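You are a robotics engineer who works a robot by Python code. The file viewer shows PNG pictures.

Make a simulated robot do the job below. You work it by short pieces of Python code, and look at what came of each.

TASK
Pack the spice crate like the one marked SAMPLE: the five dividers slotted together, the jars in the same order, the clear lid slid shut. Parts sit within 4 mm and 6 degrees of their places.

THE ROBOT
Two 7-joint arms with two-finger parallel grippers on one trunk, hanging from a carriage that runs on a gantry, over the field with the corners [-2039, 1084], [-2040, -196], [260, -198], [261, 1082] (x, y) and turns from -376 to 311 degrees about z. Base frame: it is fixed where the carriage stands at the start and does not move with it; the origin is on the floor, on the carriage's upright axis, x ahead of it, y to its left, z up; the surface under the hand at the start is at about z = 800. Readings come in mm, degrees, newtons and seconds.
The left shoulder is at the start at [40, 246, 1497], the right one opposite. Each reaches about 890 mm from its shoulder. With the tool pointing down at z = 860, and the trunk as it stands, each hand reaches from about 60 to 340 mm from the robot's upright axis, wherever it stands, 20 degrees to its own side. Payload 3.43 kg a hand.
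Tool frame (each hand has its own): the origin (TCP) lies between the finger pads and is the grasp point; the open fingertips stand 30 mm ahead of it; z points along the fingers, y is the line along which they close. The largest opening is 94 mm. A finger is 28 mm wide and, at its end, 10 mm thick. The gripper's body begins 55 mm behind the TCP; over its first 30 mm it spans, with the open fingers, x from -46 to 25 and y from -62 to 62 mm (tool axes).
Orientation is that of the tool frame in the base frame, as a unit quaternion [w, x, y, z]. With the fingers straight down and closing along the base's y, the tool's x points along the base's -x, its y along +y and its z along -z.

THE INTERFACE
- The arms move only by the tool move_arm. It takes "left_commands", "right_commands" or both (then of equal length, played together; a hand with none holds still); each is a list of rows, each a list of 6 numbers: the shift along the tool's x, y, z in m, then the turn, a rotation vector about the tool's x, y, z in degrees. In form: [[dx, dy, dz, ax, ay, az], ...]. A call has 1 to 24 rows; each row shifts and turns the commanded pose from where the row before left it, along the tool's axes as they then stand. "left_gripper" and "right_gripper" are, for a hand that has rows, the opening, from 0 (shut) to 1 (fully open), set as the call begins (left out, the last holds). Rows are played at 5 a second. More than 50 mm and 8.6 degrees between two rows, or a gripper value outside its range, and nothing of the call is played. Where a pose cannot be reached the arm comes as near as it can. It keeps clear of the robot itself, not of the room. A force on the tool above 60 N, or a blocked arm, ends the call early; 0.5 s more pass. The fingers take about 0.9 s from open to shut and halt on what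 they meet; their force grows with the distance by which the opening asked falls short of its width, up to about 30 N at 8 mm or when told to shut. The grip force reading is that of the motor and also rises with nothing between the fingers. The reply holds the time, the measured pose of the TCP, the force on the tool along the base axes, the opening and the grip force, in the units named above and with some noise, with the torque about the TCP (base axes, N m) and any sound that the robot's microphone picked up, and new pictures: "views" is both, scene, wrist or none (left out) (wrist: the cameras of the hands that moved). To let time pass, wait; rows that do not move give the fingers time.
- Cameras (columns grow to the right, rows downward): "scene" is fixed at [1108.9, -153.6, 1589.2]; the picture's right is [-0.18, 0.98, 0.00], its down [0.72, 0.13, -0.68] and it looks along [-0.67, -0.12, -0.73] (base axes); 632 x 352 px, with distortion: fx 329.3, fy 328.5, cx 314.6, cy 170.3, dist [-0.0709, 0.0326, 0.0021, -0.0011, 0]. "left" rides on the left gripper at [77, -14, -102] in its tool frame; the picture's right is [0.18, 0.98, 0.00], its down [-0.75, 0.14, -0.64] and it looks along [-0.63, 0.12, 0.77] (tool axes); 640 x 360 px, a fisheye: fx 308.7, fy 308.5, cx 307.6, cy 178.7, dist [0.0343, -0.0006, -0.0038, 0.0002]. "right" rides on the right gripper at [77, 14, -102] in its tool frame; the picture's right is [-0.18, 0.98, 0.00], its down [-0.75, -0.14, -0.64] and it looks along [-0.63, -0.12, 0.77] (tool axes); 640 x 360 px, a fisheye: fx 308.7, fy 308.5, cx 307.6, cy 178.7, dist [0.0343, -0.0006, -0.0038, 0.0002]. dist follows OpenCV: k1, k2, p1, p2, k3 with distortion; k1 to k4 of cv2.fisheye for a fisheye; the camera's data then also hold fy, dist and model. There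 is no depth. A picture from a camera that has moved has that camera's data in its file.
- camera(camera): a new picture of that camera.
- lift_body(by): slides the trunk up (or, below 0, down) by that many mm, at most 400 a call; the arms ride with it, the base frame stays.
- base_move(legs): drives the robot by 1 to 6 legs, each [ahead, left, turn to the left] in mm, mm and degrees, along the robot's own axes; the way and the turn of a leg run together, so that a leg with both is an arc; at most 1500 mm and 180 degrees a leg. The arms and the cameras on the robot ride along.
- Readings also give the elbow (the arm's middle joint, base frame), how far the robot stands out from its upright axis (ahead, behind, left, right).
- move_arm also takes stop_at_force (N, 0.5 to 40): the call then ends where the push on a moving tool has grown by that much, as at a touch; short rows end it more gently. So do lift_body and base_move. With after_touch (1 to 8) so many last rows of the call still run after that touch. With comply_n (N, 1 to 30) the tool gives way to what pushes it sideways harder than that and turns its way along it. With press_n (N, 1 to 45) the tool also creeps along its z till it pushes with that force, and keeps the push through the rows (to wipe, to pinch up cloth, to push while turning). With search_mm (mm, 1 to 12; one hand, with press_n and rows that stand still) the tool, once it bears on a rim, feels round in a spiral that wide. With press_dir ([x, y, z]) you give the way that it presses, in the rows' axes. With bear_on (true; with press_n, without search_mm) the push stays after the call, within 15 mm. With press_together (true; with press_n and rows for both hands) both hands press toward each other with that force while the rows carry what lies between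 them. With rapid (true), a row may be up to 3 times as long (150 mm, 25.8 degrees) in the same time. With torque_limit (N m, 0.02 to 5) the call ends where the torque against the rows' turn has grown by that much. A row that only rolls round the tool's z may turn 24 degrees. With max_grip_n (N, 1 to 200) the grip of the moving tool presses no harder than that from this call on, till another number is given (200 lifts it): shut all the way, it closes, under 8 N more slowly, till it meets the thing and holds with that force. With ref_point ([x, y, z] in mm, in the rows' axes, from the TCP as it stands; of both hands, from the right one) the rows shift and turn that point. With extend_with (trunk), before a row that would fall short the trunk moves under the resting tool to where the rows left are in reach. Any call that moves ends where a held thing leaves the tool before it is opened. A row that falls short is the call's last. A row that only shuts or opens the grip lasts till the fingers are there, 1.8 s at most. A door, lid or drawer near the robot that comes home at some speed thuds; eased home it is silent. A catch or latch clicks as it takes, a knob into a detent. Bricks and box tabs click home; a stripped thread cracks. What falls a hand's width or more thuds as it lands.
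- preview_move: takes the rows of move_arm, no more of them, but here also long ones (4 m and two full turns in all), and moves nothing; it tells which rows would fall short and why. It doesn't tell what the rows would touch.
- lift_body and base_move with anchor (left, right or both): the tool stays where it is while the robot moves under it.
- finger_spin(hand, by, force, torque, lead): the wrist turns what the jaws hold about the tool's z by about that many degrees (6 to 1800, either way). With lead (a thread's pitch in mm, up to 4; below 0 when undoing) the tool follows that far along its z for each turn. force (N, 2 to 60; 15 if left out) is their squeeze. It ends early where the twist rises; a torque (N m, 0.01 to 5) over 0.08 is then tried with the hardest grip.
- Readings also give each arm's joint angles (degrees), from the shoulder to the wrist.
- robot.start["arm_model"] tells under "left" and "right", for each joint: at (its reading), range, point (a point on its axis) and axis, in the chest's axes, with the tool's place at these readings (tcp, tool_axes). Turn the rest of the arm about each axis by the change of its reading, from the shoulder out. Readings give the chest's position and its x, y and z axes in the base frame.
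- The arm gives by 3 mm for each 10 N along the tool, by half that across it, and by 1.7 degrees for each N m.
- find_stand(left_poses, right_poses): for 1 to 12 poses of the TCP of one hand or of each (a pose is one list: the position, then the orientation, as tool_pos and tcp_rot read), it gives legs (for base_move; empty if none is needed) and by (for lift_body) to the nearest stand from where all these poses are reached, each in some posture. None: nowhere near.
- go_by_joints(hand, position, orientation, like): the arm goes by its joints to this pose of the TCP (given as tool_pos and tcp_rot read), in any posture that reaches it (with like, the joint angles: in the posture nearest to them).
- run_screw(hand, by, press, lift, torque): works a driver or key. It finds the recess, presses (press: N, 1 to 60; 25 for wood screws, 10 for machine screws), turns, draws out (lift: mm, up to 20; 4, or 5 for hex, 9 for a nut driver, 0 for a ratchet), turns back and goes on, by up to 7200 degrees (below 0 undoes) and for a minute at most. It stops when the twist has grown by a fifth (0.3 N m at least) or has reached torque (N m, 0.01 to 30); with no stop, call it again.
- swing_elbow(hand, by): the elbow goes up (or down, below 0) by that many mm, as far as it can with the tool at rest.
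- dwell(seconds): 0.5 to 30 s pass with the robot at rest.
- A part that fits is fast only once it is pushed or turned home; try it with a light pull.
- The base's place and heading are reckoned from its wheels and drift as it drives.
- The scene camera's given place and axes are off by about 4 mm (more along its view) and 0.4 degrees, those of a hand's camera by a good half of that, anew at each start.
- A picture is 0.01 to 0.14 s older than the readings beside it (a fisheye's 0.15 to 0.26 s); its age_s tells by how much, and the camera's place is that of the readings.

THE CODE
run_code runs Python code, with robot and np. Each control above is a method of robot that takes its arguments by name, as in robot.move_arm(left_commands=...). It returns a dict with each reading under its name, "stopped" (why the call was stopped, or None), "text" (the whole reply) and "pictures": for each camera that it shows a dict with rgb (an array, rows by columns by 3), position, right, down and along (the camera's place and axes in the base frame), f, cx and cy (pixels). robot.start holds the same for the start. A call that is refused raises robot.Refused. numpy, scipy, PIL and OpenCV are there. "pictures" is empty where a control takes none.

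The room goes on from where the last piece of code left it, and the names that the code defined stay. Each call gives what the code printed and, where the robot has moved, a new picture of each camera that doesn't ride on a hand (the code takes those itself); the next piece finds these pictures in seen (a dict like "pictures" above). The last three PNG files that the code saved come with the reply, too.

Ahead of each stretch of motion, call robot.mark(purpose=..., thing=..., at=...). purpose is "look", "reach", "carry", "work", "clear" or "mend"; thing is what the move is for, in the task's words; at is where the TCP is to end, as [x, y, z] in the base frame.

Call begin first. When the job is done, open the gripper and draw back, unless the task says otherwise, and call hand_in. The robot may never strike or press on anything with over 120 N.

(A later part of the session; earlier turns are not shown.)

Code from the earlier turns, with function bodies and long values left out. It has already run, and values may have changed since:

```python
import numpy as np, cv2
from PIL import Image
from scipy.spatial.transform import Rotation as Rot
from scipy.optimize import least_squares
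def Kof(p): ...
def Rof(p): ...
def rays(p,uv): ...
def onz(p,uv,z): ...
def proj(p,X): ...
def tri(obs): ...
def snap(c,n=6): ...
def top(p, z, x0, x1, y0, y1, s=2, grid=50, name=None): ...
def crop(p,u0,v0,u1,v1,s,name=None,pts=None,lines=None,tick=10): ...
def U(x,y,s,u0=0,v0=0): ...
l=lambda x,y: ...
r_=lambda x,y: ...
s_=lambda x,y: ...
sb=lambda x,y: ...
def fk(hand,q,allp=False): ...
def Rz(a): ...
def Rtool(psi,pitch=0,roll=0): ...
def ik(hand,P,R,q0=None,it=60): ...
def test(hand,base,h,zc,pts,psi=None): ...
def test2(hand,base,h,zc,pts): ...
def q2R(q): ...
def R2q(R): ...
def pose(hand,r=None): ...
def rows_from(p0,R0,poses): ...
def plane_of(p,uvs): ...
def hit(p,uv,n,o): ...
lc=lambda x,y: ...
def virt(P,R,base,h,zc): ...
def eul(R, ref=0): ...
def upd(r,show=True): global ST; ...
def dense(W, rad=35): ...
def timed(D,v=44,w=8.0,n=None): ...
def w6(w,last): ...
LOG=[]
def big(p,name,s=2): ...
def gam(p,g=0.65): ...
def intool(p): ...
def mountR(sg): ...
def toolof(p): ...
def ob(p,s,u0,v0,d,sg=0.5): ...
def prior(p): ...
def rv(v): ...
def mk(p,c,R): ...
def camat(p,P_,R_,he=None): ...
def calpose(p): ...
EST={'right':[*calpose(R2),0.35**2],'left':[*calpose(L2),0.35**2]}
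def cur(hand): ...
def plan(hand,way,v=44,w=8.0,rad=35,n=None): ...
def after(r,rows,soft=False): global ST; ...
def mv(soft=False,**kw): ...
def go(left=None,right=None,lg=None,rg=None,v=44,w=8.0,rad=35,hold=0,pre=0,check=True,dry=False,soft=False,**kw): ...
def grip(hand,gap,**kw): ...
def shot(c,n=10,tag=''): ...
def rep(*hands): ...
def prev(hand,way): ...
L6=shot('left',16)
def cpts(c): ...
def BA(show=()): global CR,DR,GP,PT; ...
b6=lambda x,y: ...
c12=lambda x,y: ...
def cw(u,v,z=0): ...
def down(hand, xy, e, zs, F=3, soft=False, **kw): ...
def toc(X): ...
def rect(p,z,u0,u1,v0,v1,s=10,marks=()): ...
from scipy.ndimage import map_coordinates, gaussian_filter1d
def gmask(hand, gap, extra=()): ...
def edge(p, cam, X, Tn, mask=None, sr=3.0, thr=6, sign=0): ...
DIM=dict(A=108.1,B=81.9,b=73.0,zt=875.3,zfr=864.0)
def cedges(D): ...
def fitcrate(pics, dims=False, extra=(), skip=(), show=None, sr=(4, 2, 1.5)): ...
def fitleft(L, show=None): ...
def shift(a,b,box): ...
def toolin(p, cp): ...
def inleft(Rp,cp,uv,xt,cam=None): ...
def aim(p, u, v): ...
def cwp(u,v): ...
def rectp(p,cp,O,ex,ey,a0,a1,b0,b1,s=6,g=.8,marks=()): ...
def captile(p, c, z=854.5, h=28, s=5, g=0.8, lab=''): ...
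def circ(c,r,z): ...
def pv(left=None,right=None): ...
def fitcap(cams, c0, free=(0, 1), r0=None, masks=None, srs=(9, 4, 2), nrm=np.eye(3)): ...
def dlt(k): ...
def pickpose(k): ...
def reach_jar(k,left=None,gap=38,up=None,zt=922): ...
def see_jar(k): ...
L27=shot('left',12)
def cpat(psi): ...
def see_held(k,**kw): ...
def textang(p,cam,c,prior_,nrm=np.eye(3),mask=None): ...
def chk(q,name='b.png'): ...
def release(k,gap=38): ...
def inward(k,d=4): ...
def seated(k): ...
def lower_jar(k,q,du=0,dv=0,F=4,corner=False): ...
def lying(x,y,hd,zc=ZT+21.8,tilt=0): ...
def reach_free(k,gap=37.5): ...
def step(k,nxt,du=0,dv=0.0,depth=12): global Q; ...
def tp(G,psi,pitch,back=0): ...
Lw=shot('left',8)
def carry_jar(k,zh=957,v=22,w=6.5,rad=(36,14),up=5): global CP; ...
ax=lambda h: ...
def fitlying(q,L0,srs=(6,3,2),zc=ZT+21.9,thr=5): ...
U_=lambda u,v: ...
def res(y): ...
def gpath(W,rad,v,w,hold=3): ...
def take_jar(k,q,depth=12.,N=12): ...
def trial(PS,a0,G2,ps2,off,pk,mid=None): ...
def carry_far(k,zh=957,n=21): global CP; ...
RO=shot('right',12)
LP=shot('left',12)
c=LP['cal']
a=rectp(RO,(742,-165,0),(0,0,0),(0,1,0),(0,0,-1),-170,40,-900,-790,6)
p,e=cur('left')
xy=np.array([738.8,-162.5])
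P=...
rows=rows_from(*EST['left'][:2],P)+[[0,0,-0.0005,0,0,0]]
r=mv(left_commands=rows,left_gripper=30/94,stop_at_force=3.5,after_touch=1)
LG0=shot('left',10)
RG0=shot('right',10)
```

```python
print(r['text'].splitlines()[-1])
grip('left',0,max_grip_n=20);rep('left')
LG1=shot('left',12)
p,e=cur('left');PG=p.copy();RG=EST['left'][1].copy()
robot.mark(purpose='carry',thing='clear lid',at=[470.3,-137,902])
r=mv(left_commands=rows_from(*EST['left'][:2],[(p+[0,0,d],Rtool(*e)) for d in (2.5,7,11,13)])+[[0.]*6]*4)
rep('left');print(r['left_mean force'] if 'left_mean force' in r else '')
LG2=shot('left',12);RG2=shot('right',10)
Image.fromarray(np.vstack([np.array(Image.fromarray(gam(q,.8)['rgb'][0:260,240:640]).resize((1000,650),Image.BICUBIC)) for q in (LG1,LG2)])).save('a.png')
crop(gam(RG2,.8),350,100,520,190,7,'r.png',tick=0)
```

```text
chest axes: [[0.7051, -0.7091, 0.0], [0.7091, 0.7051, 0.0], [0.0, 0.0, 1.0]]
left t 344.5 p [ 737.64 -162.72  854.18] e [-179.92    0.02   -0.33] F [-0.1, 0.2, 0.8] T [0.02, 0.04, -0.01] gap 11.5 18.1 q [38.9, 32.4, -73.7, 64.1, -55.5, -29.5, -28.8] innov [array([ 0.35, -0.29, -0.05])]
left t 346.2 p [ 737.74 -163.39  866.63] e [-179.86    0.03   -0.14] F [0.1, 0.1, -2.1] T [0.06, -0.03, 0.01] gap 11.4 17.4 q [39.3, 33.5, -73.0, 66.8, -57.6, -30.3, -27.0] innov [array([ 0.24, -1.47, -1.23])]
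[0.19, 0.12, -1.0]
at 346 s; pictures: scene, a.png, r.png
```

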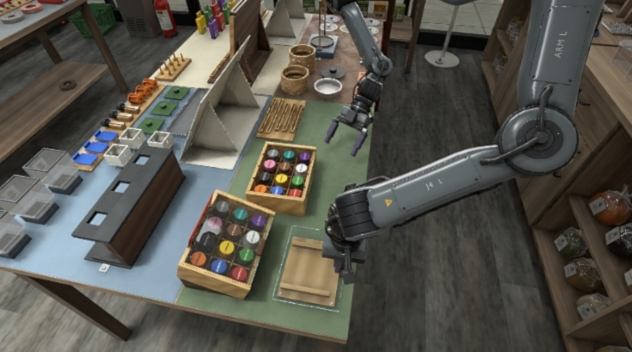

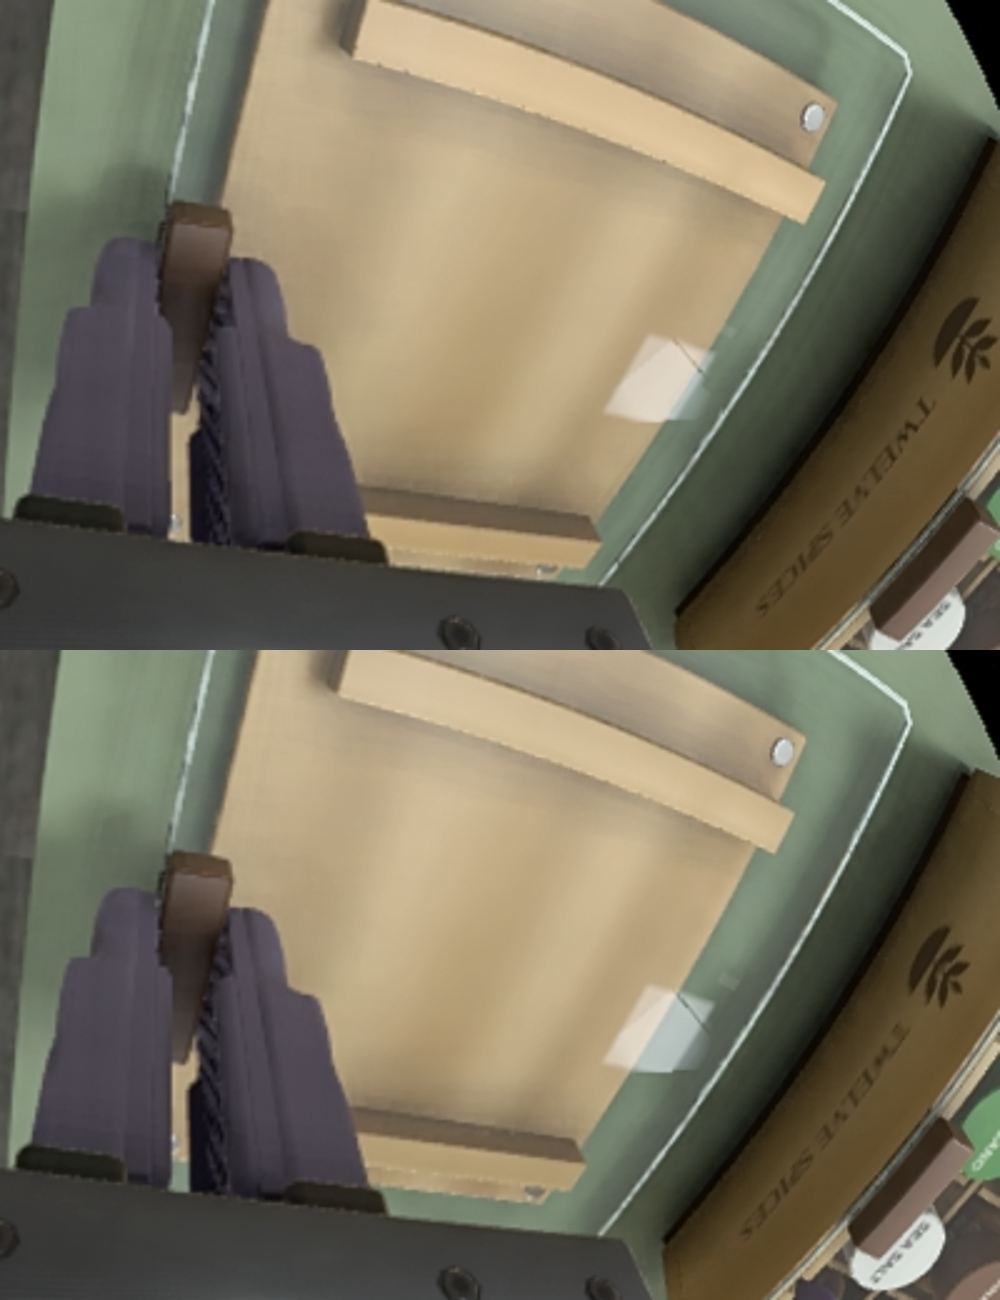

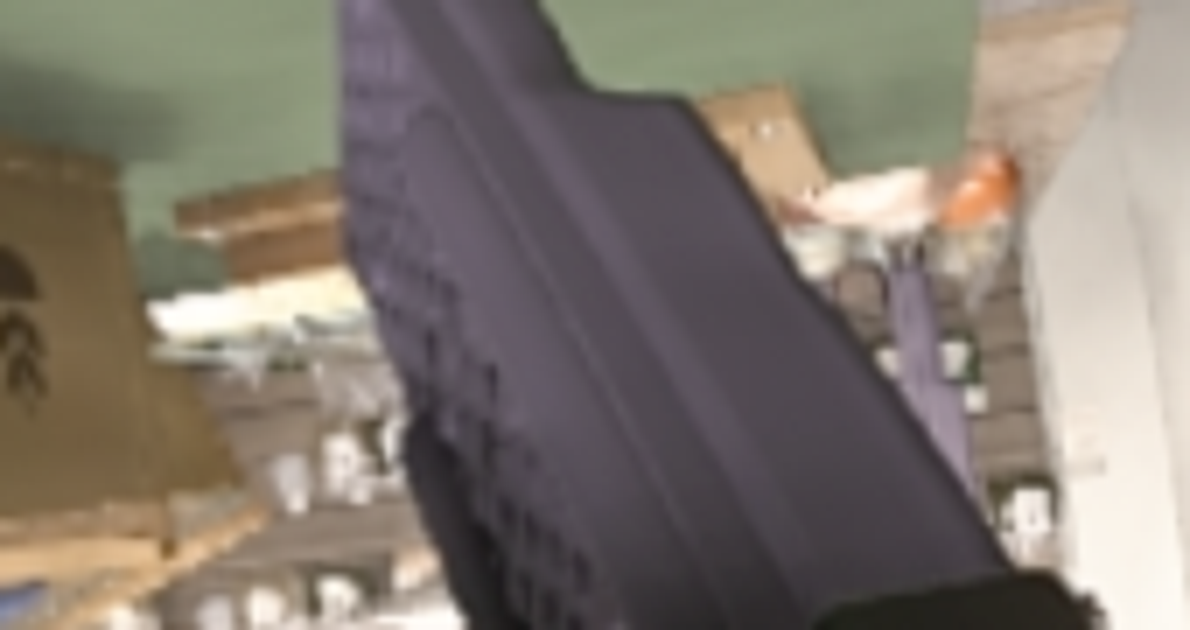

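```python
def ridge(p,cam,X,Tn,mask=None,sr=4.0,thr=10):
    uv=proj(cam,X);t=proj(cam,X+Tn*0.2)-uv;t/=np.linalg.norm(t,axis=1,keepdims=True);nn=np.c_[-t[:,1],t[:,0]]
    im=p['rgb'][...,2].astype(np.float32);ss=np.arange(-sr-3,sr+3.01,0.25);out=[]
    for i in range(len(X)):
        if not(4<uv[i,0]<635 and 3<uv[i,1]<355): continue
        if mask is not None and mask[int(uv[i,1]),int(uv[i,0])]: continue
        g=uv[i]+ss[:,None,None]*nn[i]+np.array([-1.5,-.5,.5,1.5])[None,:,None]*t[i]
        pr=map_coordinates(im,[g[...,1],g[...,0]],order=1,mode='nearest').mean(1)
        d=-gaussian_filter1d(pr,4,order=2,mode='nearest')*16*3
        k=12+np.argmax(d[12:-12])
        if d[k]<thr or d[k]<d[k-1] or d[k]<d[k+1]: continue
        o=(d[k-1]-d[k+1])/(2*(d[k-1]-2*d[k]+d[k+1])-1e-9)
        out.append((i,uv[i]+(ss[k]+o*0.25)*nn[i],nn[i]))
    return out
def lidpts(hw,L,yf=5.3):
    # lid frame: origin under the tab's middle on the lid's top, x along the tab, y toward the front
    a=np.array([x for x in np.arange(-96,97,4.) if abs(x)>27]);b=np.arange(-94,95,4.);s=np.arange(-L+yf+9,yf-3,4.);o=np.ones
    E={'front':(np.c_[a,yf*o(len(a)),0*a],[1,0,0]),'lead':(np.c_[b,(yf-L)*o(len(b)),0*b],[1,0,0]),'px':(np.c_[hw*o(36),np.linspace(-L+yf+8,yf-4,36),np.zeros(36)],[0,1,0]),'mx':(np.c_[-hw*o(36),np.linspace(-L+yf+8,yf-4,36),np.zeros(36)],[0,1,0])}
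    return E
def fitlid(q,x0,free,keys=('front','lead','px'),show=None):
    # x: origin xyz, rx, ry, yaw, half width, length
    x=np.array(x0,float);cam=q['cal'];m=gmask(q['hand'],q['gap'])
    def W(x,X): return X@Rot.from_euler('xyz',x[3:6],degrees=True).as_matrix().T+x[:3]
    for s in (6,2.5):
        E=lidpts(*x[6:8]);M=[]
        for k in keys:
            X,t=E[k];o=ridge(q,cam,W(x,X),np.tile(t,(len(X),1))*1.,m,s)
            if len(o)>1: M.append((k,np.array([a[0] for a in o]),np.array([a[1] for a in o]),np.array([a[2] for a in o])))
        def rr(y):
            z=x.copy();z[list(free)]=y;E=lidpts(*z[6:8]);return [((proj(cam,W(z,E[k][0][ix]))-uv)*nn).sum(1) for k,ix,uv,nn in M]
        sol=least_squares(lambda y:np.concatenate(rr(y)),x[list(free)],loss='cauchy',f_scale=0.4);x[list(free)]=sol.x
    print(np.round(x,2),{m_[0]:(len(m_[1]),round(float(np.median(np.abs(r_))),2)) for m_,r_ in zip(M,rr(sol.x))})
    if show: crop(gam(q,.8),0,0,640,260,2,show,pts=np.concatenate([m_[2] for m_ in M]),tick=0)
    return x
for zl in (819,820.5,822,823.5):
    print(zl)
    for q in (LP,LG0,LG1): xx=fitlid(q,[738.8,-162.5,zl,0,0,0,102.5,154],(0,1,5,7))
for q in (L6,L27,Lw): xx=fitlid(q,[738.8,-162.5,821,0,0,0,102.5,154],(0,1,5,6,7),keys=('front','lead','px','mx'))
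```

```text
819
[ 739.47 -161.94  819.      0.      0.     -0.31  102.5   155.43] {'front': (24, 0.19), 'lead': (46, 0.15), 'px': (4, 0.03)}
[ 739.15 -161.95  819.      0.      0.     -0.36  102.5   156.79] {'front': (11, 0.14), 'lead': (40, 0.06), 'px': (6, 0.03)}
[ 739.07 -162.25  819.      0.      0.     -0.32  102.5   155.73] {'front': (8, 0.12), 'lead': (40, 0.04), 'px': (6, 0.08)}
820.5
[ 739.26 -161.86  820.5     0.      0.     -0.31  102.5   154.02] {'front': (24, 0.15), 'lead': (45, 0.16), 'px': (4, 0.04)}
[ 738.77 -161.85  820.5     0.      0.     -0.33  102.5   155.07] {'front': (13, 0.12), 'lead': (40, 0.06), 'px': (6, 0.03)}
[ 738.75 -162.14  820.5     0.      0.     -0.32  102.5   154.03] {'front': (8, 0.09), 'lead': (40, 0.05), 'px': (6, 0.08)}
822
[ 739.04 -161.78  822.      0.      0.     -0.31  102.5   152.62] {'front': (23, 0.19), 'lead': (45, 0.14), 'px': (4, 0.03)}
[ 738.49 -161.69  822.      0.      0.     -0.35  102.5   153.4 ] {'front': (11, 0.2), 'lead': (39, 0.05), 'px': (6, 0.02)}
[ 738.43 -162.01  822.      0.      0.     -0.32  102.5   152.34] {'front': (8, 0.1), 'lead': (39, 0.05), 'px': (6, 0.08)}
823.5
[ 738.8  -161.71  823.5     0.      0.     -0.31  102.5   151.2 ] {'front': (23, 0.16), 'lead': (44, 0.15), 'px': (4, 0.04)}
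[ 738.12 -161.6   823.5     0.      0.     -0.33  102.5   151.68] {'front': (12, 0.21), 'lead': (39, 0.06), 'px': (6, 0.03)}
[ 738.09 -161.88  823.5     0.      0.     -0.32  102.5   150.65] {'front': (8, 0.12), 'lead': (39, 0.05), 'px': (6, 0.08)}
[ 737.62 -163.48  821.      0.      0.     -0.07  102.02  153.47] {'front': (28, 0.07), 'lead': (48, 0.09), 'px': (36, 0.11), 'mx': (32, 0.12)}
[ 706.35 -161.54  821.      0.      0.     -0.09   70.09  154.18] {'lead': (33, 0.06), 'mx': (36, 0.07)}
[ 721.67 -157.07  821.      0.      0.      0.23   85.7   155.33] {'lead': (27, 0.05), 'mx': (36, 0.09)}
at 346 s; pictures: none, as the robot has not moved
```

```python
x1=fitlid(LG1,[738.7,-162.1,821.3,0,0,0,102.4,153.2],(0,1,5,7))
def intool(q,x):
    p,R=q['best'];return R.T@(x[:3]-p),R.T@Rot.from_euler('xyz',x[3:6],degrees=True).as_matrix()
def inworld(q,t,Rl,x):
    p,R=q['best'];y=x.copy();y[:3]=p+R@t;y[3:6]=Rot.from_matrix(R@Rl).as_euler('xyz',degrees=True);return y
t1,R1=intool(LG1,x1);print(t1)
x2=inworld(LG2,t1,R1,x1);print(x2)
x2=fitlid(LG2,x2,(0,1,3,5),show='a.png')
tl,Rl=intool(LG2,x2);print(tl)
def lidpose(cp,v_lead,z,u=0,tilt=0,roll=0):
    # TCP pose that puts the lid's leading edge (rim's middle height z) at crate v
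    Rw=Rz(cp[2])@Rot.from_euler('xy',[tilt,roll],degrees=True).as_matrix();o=Rz(cp[2])@[u,v_lead,0]+[cp[0],cp[1],z]-Rw@[0,5.3-x1[7],0]
    R=Rw@Rl.T;return o-R@tl,R
cp0=np.array([475.7,-376.8,1.4])
for vl in (92,-73):
    p_,R_=lidpose(cp0,vl,867.3);print(p_,eul(R_,-180))
pa,Ra=lidpose(cp0,92,867.3);pb,Rb=lidpose(cp0,-75,866)
ea=eul(Ra,-180)
print(pv(left=[(715,-135,880,*ea),(600,-132,895,*ea),(*pa,*ea),(*((pa+pb)/2),*ea),(*pb,*ea),(pb[0],pb[1]+20,pb[2]+80,*ea)]))
```

```text
[ 738.68 -162.07  821.3     0.      0.     -0.32  102.4   153.12] {'front': (8, 0.07), 'lead': (39, 0.05), 'px': (6, 0.08)}
[ 1.03 -0.84 32.88]
[ 738.79 -162.63  833.75    0.19   -0.     -0.27  102.4   153.12]
[ 738.8  -162.62  833.75    0.22   -0.     -0.25  102.4   153.12] {'front': (8, 0.07), 'lead': (39, 0.02), 'px': (6, 0.08)}
[ 1.04 -0.85 32.88]
[ 468.8  -137.72  900.18] [-178.21    0.02   -0.35]
[ 472.84 -302.67  900.18] [-178.21    0.02   -0.35]
every row is in reach
at 346 s; pictures: scene, a.png
```

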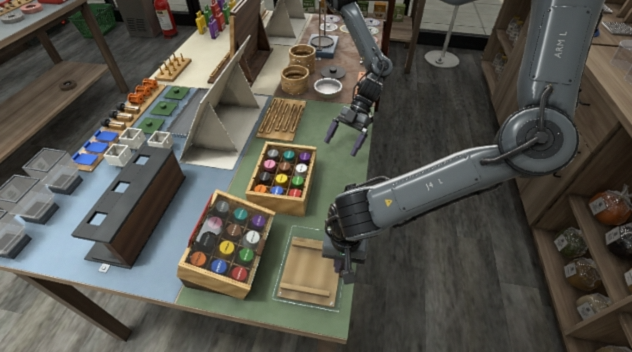

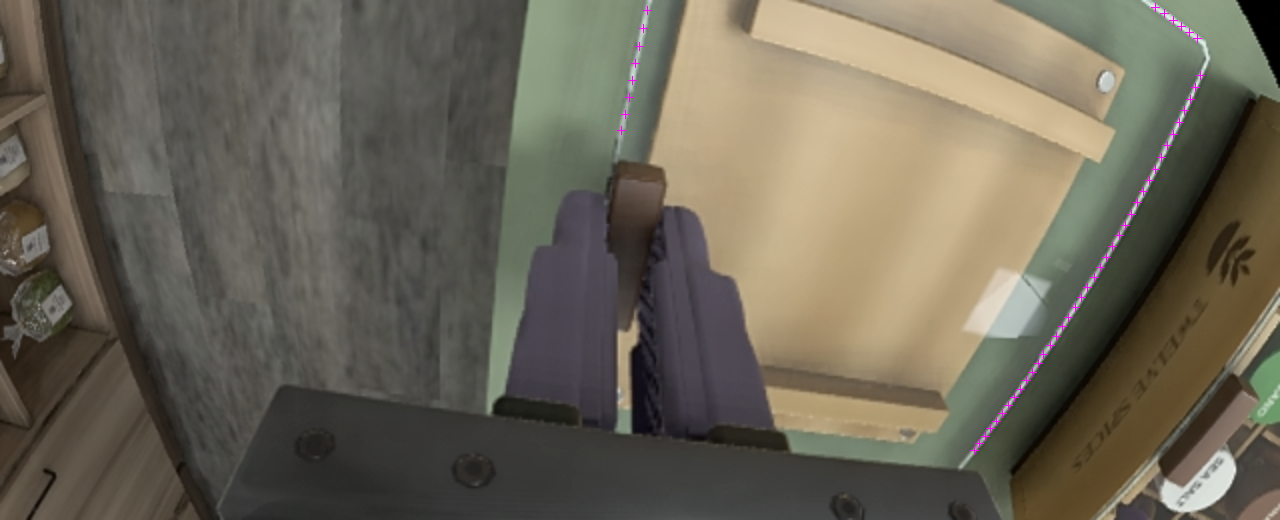

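```python
robot.mark(purpose='carry',thing='clear lid',at=[float(v) for v in pa])
r=go(left=[(716,-131,882,-179.6,0,-0.3),(520,-131,900.5,*ea),(*pa,*ea)],v=24,rad=[20,25],hold=3)
rep()
LA=shot('left',12);RA=shot('right',16)
xa=fitlid(LA,inworld(LA,tl,Rl,x2),(0,1,3,5))
CP=cp0.copy();fitcrate([LA],show='a.png',skip=('Fo',))
big(gam(LA,.8),'l.png')
crop(gam(RA,.8),250,140,400,215,9,'r.png',tick=5)
```

```text
left t 349.7 p [ 468.95 -136.43  899.97] e [-178.54   -0.12   -0.45] F [0.3, 0.4, -1.1] T [0.1, 0.02, -0.03] gap 11.4 18.0 q [24.3, 27.2, -77.3, 98.8, -68.2, -58.1, 8.6] innov [array([ 0.18,  1.58, -0.26])]
right t 349.7 p [ 300.72 -218.57  860.01] e [-25.83 -50.09   0.08] F [-0.3, -0.3, 0.2] T [0.05, 0.0, -0.02] gap 93.6 0.2 q [-13.7, 31.7, -81.8, 89.1, 53.7, -14.1, 27.0] innov [array([ 0.87, -0.69,  0.76])]
[ 469.88 -135.78  867.08   -0.05    0.14    1.08  102.4   153.12] {'front': (8, 0.09), 'lead': (39, 0.04), 'px': (6, 0.1)}
t 349.7 crate [ 476.07 -376.6     1.09   -0.52    0.04    0.01] sd [0.49 0.47 0.15] tool in crate [ -2.55 240.27 899.46] [-179.63   -0.13   -0.4 ] {'L': (27, 0.01), 'Bo': (24, -0.13), 'Bi': (24, 0.05), 'Fi': (40, 0.02), 'Eo': (3, -0.06)}
at 350 s; pictures: scene, a.png, l.png, r.png
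```

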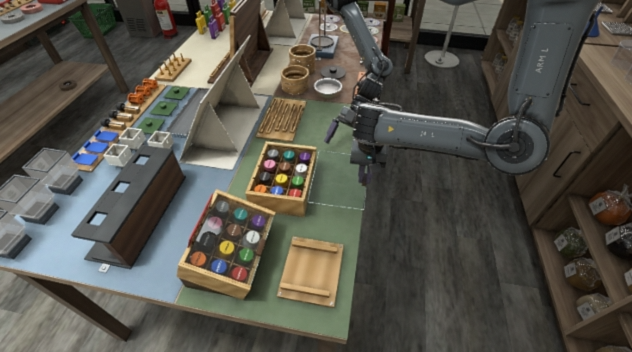

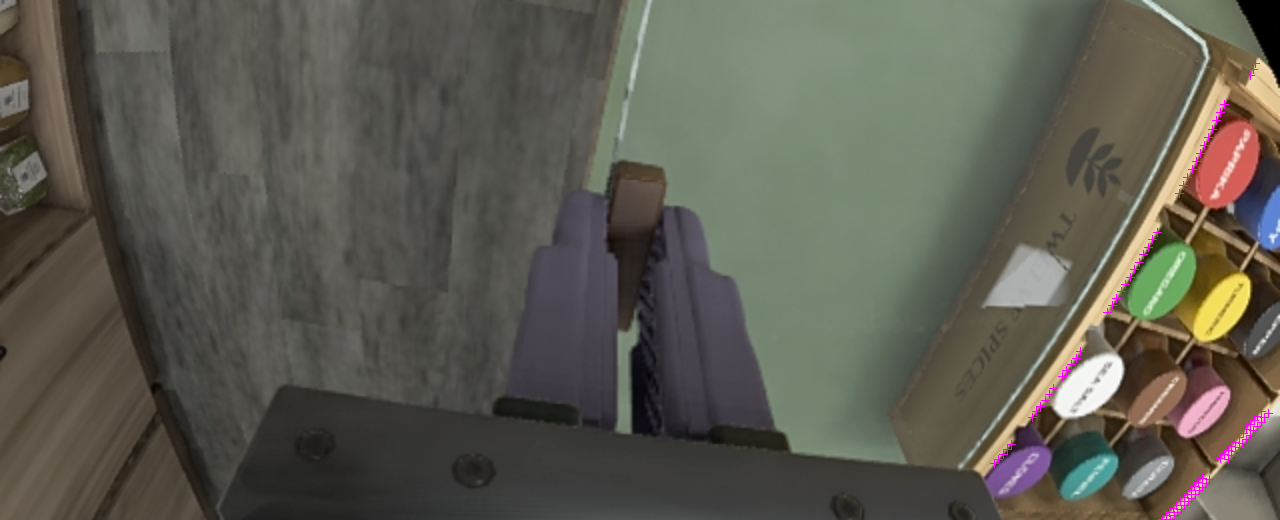

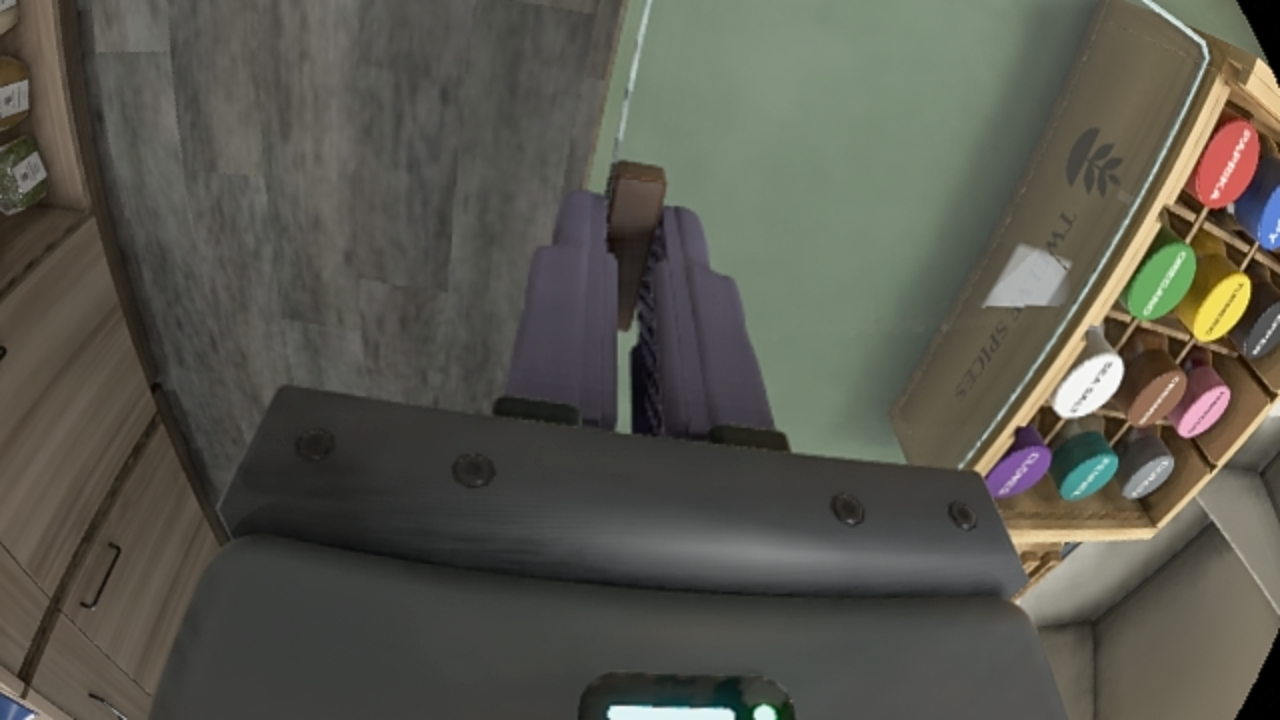

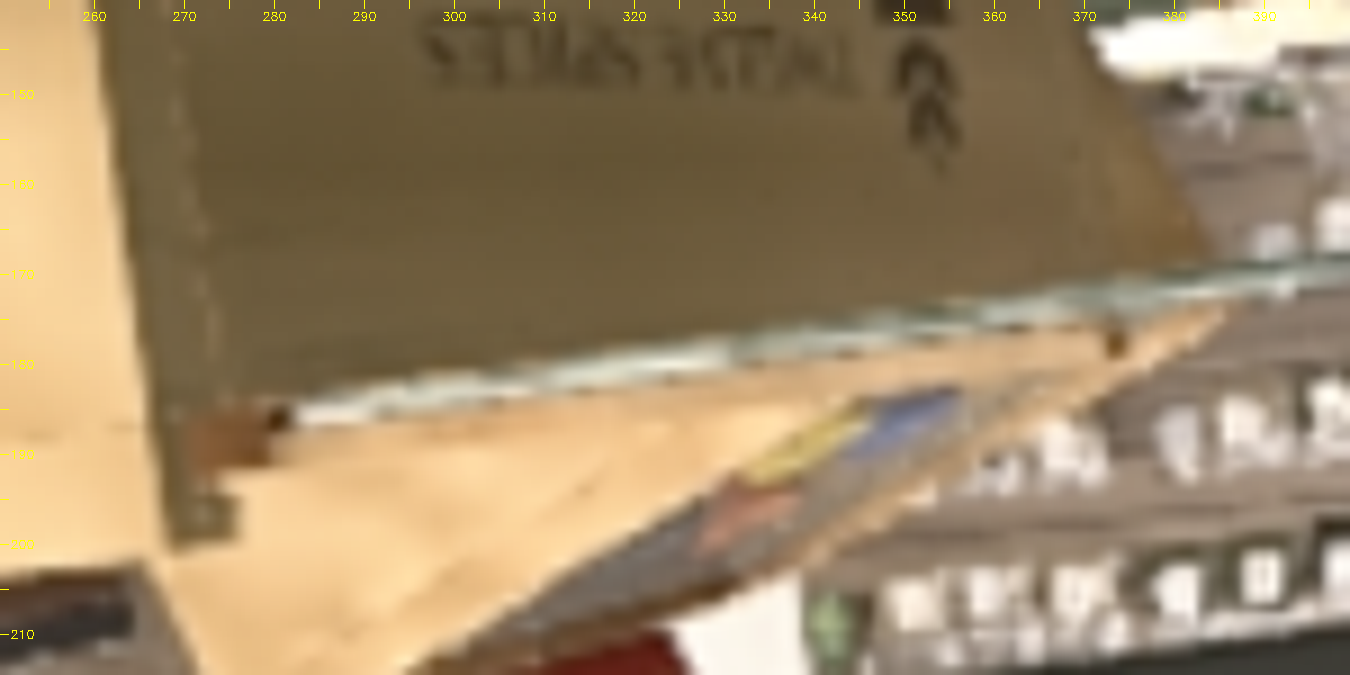

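```python
RO['cal']=RA['cal'];print(RA['cal']['position'])
ims=[]
for q in (RO,RA):
    ims.append(rectp(q,cp0,(0,82,0),(1,0,0),(0,0,-1),-114,116,-880,-855,6,g=.9))
d=dict(RA);d['rgb']=np.clip(128+2*(RA['rgb'].astype(float)-RO['rgb']),0,255).astype(np.uint8)
ims.append(rectp(d,cp0,(0,82,0),(1,0,0),(0,0,-1),-114,116,-880,-855,6,g=1))
ims.append(np.hstack([rectp(q,cp0,(0,82,0),(1,0,0),(0,0,-1),-112,-66,-880,-855,15,g=.9) for q in (RO,RA)]))
w_=min(i.shape[1] for i in ims);Image.fromarray(np.vstack([i[:,:w_] for i in ims])).save('r.png')
# vertical profiles
zs=np.arange(856,878,.25)
for u0,u1 in ((-88,-75),(-70,-45),(-30,0),(20,50),(60,90)):
    out=[]
    for q in (RO,RA):
        X=np.array([[u,82,z] for z in zs for u in np.linspace(u0,u1,12)])@Rz(cp0[2]).T+[cp0[0],cp0[1],0];uv=proj(q['cal'],X)
        out.append(map_coordinates(q['rgb'][...,2].astype(float),[uv[:,1],uv[:,0]],order=1).reshape(len(zs),-1).mean(1))
    print(u0,u1);print(' z  ',zs[16:64:2].astype(float).round(1).tolist()) if u0==-88 else None
    print(' no ',out[0][16:64:2].round().astype(int).tolist());print(' lid',out[1][16:64:2].round().astype(int).tolist())
a=rectp(LA,LA['cp'],(0,0,866),(1,0,0),(0,-1,0),80,116,-108,-70,22,g=.7,marks=[(108,-82),(103.5,-82),(98.5,-82)])
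b=rectp(LA,LA['cp'],(0,82,0),(1,0,0),(0,0,-1),86,116,-884,-846,22,g=.7,marks=[(108,-875),(98.5,-875),(108,-864),(98.5,-864)])
Image.fromarray(np.hstack([a,b])).save('l.png')
print((xa[:3]+[0,0,-.52]-[*LA['cp'][:2],0])@Rz(LA['cp'][2]),xa[5]-LA['cp'][2])
```

```text
[ 193.31 -149.06  867.63]
-88 -75
 z   [860.0, 860.5, 861.0, 861.5, 862.0, 862.5, 863.0, 863.5, 864.0, 864.5, 865.0, 865.5, 866.0, 866.5, 867.0, 867.5, 868.0, 868.5, 869.0, 869.5, 870.0, 870.5, 871.0, 871.5]
 no  [45, 45, 45, 45, 45, 45, 46, 46, 46, 45, 45, 48, 53, 58, 61, 56, 53, 55, 65, 81, 96, 102, 102, 103]
 lid [45, 45, 45, 44, 43, 41, 41, 41, 42, 42, 41, 45, 56, 75, 101, 127, 153, 162, 153, 128, 114, 111, 108, 108]
-70 -45
 no  [44, 44, 44, 45, 45, 45, 45, 45, 45, 44, 44, 47, 59, 71, 75, 73, 69, 67, 70, 77, 88, 95, 98, 98]
 lid [44, 44, 44, 44, 44, 43, 43, 43, 43, 42, 42, 47, 63, 86, 111, 137, 155, 162, 151, 129, 115, 108, 106, 104]
-30 0
 no  [45, 45, 46, 46, 46, 46, 46, 46, 45, 46, 48, 54, 64, 71, 75, 74, 70, 68, 69, 75, 85, 96, 105, 109]
 lid [44, 44, 45, 45, 45, 45, 45, 44, 44, 44, 46, 53, 69, 89, 112, 134, 153, 161, 153, 135, 119, 112, 110, 111]
20 50
 no  [49, 50, 50, 51, 51, 51, 51, 51, 51, 52, 57, 65, 73, 78, 82, 82, 80, 78, 77, 79, 85, 93, 102, 110]
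 lid [49, 49, 49, 49, 49, 50, 50, 51, 52, 53, 58, 66, 71, 77, 86, 96, 111, 129, 136, 128, 119, 113, 111, 115]
60 90
 no  [48, 48, 49, 49, 49, 49, 49, 49, 50, 53, 56, 61, 67, 72, 75, 77, 79, 79, 79, 79, 78, 80, 85, 90]
 lid [48, 49, 49, 49, 49, 49, 49, 50, 51, 55, 61, 70, 83, 100, 115, 128, 137, 142, 142, 134, 120, 108, 103, 103]
[ -1.61 240.9  866.56] -0.010346434912241076
at 350 s; pictures: r.png, l.png
```

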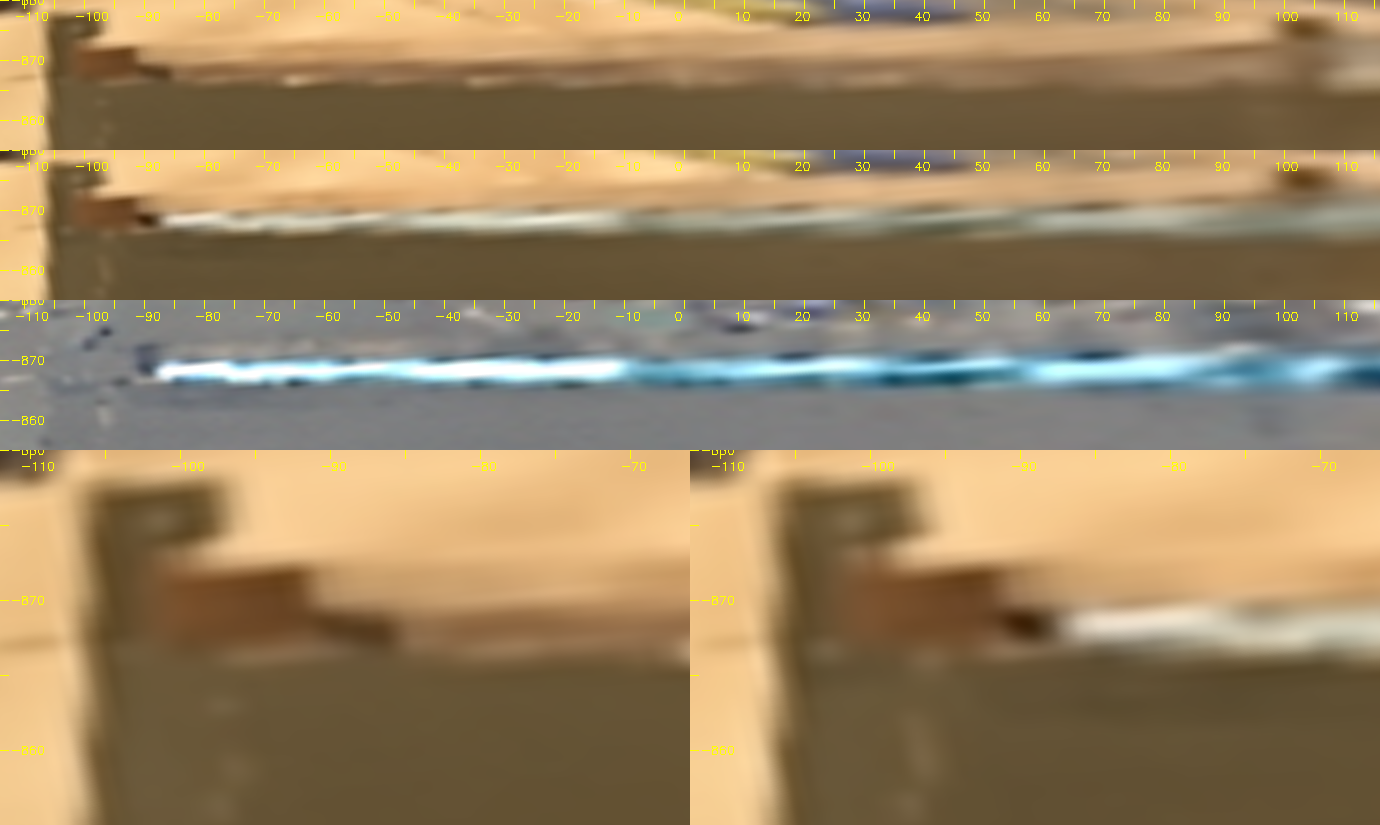

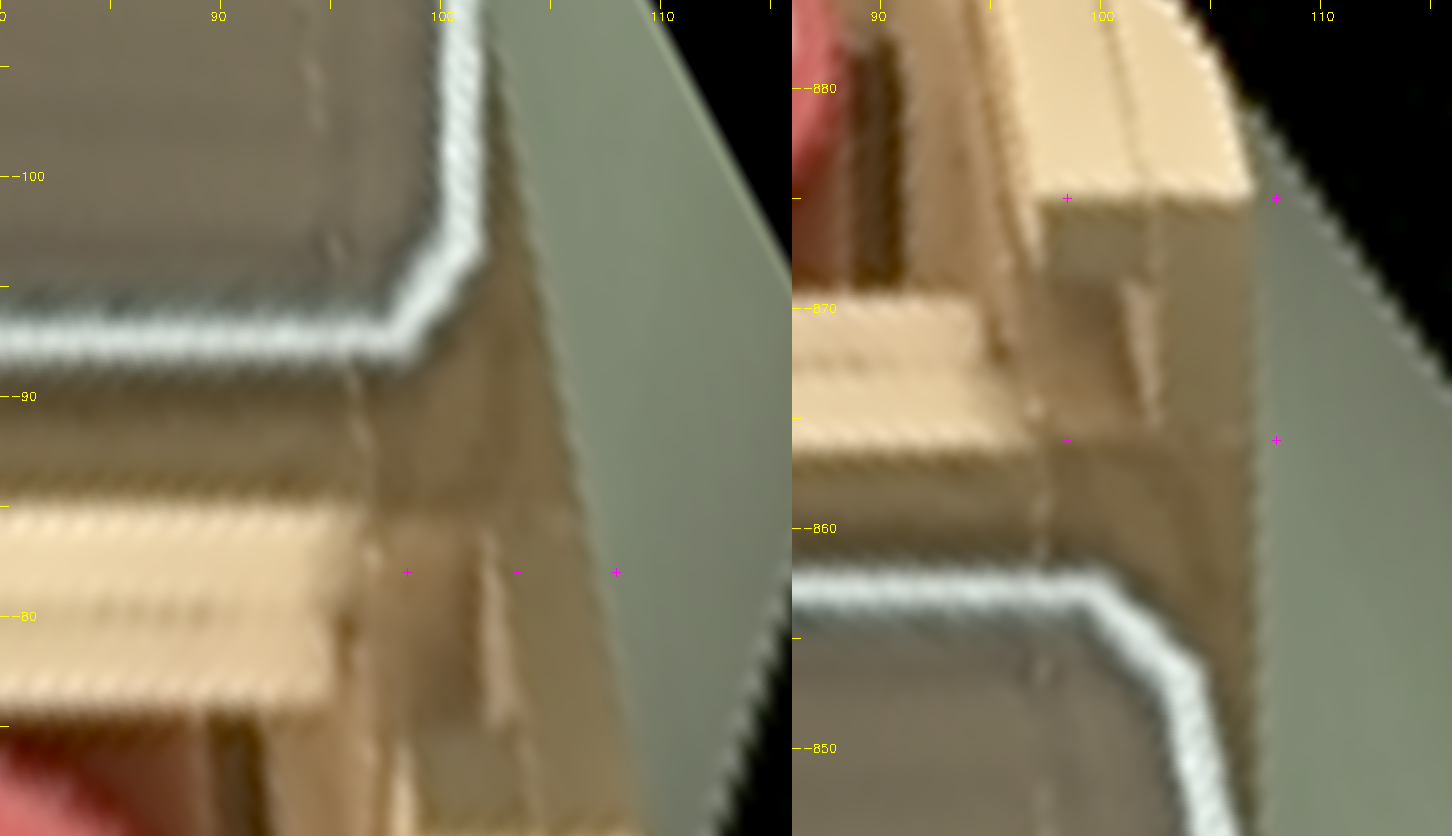

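```python
robot.mark(purpose='work',thing='clear lid',at=[472.6,-302.5,899.5])
p0,R0=EST['left'][0].copy(),EST['left'][1].copy();dv=Rz(1.15)@[0,-1,0];du=Rz(1.15)@[1,0,0]
P=[(p0+dv*s+du*0.2+[0,0,dz],R0) for s,dz in ((3,0.8),(7.5,1.1),(12,1.1),(16.5,0.9),(21,0.4),(25.5,0),(30,-0.2),(33,-0.2))]
r=mv(left_commands=rows_from(p0,R0,P)+[[0.]*6]*3,stop_at_force=3.5)
rep('left');print(r.get('left_mean force'),[l for l in r['text'].splitlines() if 'sound' in l or 'click' in l])
LB_=shot('left',12);RB=shot('right',16)
xb=fitlid(LB_,inworld(LB_,tl,Rl,x2),(0,1,3,5))
CP=LA['cp'].copy();fitcrate([LB_],skip=('Fo','Fi'))
a=rectp(LB_,LB_['cp'],(0,0,866),(1,0,0),(0,-1,0),70,116,-100,-46,16,g=.7,marks=[(108,-82),(103.5,-82),(98.5,-82)])
Image.fromarray(a).save('l.png')
ims=[rectp(q,cp0,(0,82,0),(1,0,0),(0,0,-1),-114,116,-880,-855,6,g=.9) for q in (RA,RB)]
ims.append(np.hstack([rectp(q,cp0,(0,82,0),(1,0,0),(0,0,-1),-112,-66,-880,-855,15,g=.9) for q in (RA,RB)]))
w_=min(i.shape[1] for i in ims);Image.fromarray(np.vstack([i[:,:w_] for i in ims])).save('r.png')
big(gam(LB_,.8),'a.png')
```

```text
left t 352.1 p [ 469.78 -168.78  900.01] e [-178.64   -0.07   -0.57] F [-0.9, 0.0, -0.5] T [0.0, -0.05, 0.02] gap 11.4 17.9 q [26.2, 22.7, -76.2, 93.9, -70.1, -57.4, 8.7] innov [array([-0.06,  1.15,  0.43])]
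[-0.48, -0.08, -0.49] []
[ 470.48 -168.19  867.12   -0.39    0.09    1.02  102.4   153.12] {'front': (8, 0.1), 'lead': (38, 0.16), 'px': (4, 0.22)}
t 352.1 crate [ 475.26 -377.66    1.23   -0.21    0.02    0.01] sd [0.15 0.37 0.12] tool in crate [ -0.99 208.95 899.8 ] [-179.87   -0.08   -0.55] {'L': (19, 0.01), 'R': (10, 0.03), 'Bo': (26, -0.1), 'Bi': (28, 0.07), 'Eo': (3, 0.02)}
at 352 s; pictures: scene, l.png, r.png, a.png
```

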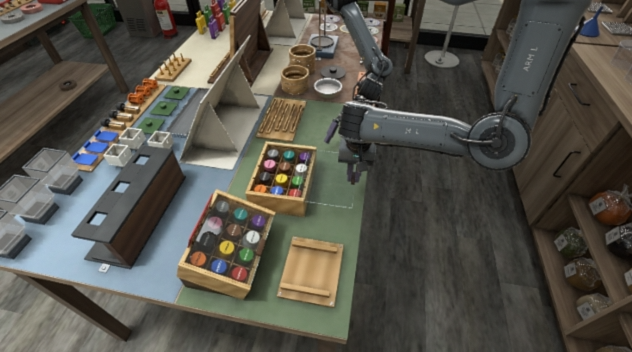

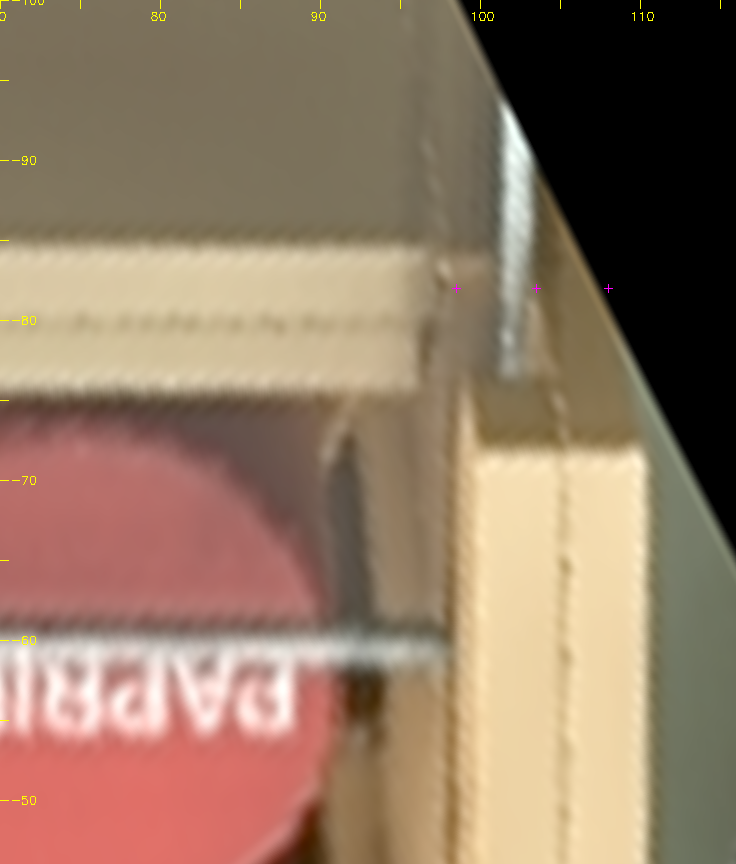

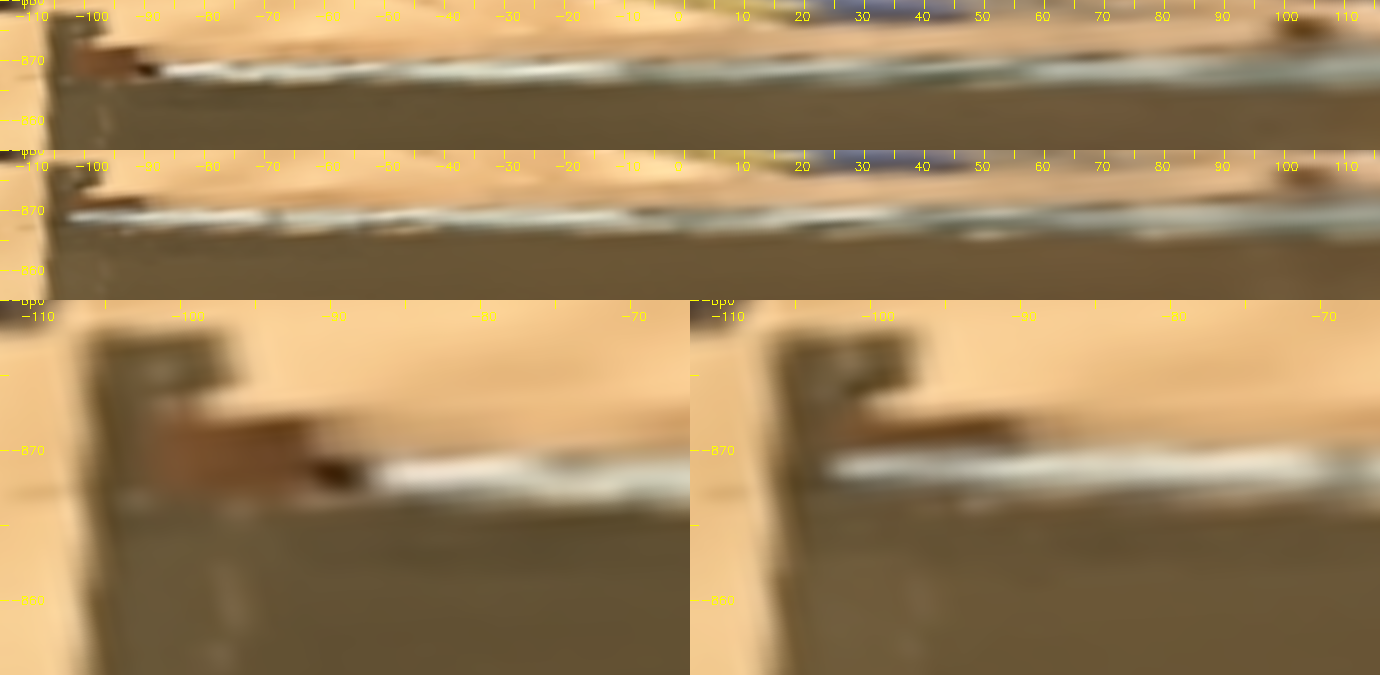

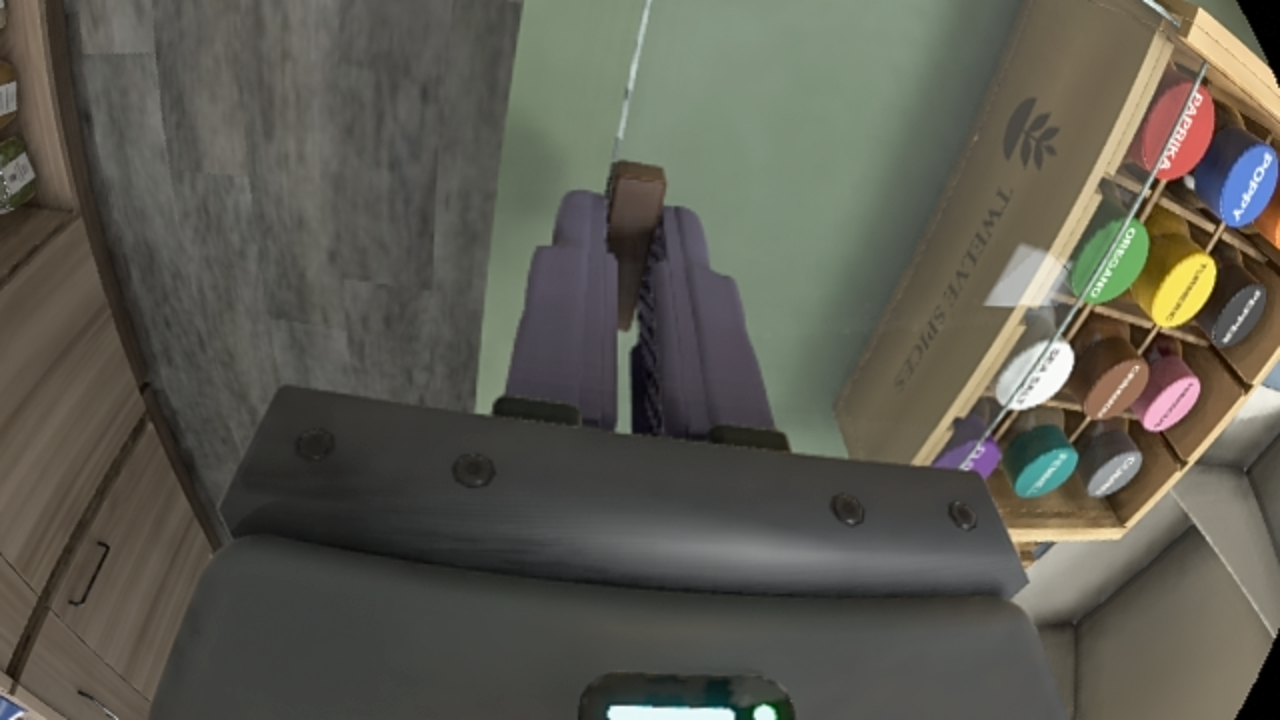

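```python
d=dict(RB);d['rgb']=np.clip(128+1.5*(RB['rgb'].astype(float)-RO['rgb']),0,255).astype(np.uint8)
ims=[rectp(q,cp0,(-102.3,0,0),(0,1,0),(0,0,-1),60,260,-885,-850,7,g=g_) for q,g_ in ((RO,.9),(RB,.9),(d,1))]
d2=dict(RA);d2['rgb']=np.clip(128+1.5*(RA['rgb'].astype(float)-RO['rgb']),0,255).astype(np.uint8)
ims.append(rectp(d2,cp0,(-102.3,0,0),(0,1,0),(0,0,-1),60,260,-885,-850,7,g=1))
Image.fromarray(np.vstack(ims)).save('r.png')
zs=np.arange(860,877,.1)
for q in (RA,RB):
  o=[]
  for v0 in range(90,250,10):
    X=np.array([[-102.3,v,z] for z in zs for v in np.linspace(v0,v0+10,14)])@Rz(cp0[2]).T+[cp0[0],cp0[1],0];uv=proj(q['cal'],X)
    pr=map_coordinates(np.abs(q['rgb'].astype(float)-RO['rgb']).sum(2),[uv[:,1],uv[:,0]],order=1).reshape(len(zs),-1).mean(1)
    w=np.clip(pr-0.5*pr.max(),0,None);o.append((v0,round(float((w*zs).sum()/w.sum()),1),int(pr.max())))
  print(o)
```

```text
[(90, 868.4, 197), (100, 868.1, 259), (110, 868.3, 224), (120, 868.1, 324), (130, 868.3, 188), (140, 868.3, 138), (150, 868.2, 127), (160, 868.1, 90), (170, 867.9, 127), (180, 867.5, 102), (190, 863.6, 14), (200, 865.8, 9), (210, 869.9, 9), (220, 868.0, 39), (230, 871.3, 133), (240, 872.6, 384)]
[(90, 868.6, 316), (100, 868.6, 234), (110, 868.7, 232), (120, 868.5, 247), (130, 868.3, 181), (140, 868.5, 167), (150, 868.4, 101), (160, 868.3, 97), (170, 868.1, 137), (180, 867.5, 87), (190, 864.0, 12), (200, 865.7, 6), (210, 871.6, 7), (220, 864.6, 14), (230, 870.9, 84), (240, 864.4, 16)]
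at 352 s; pictures: r.png
```

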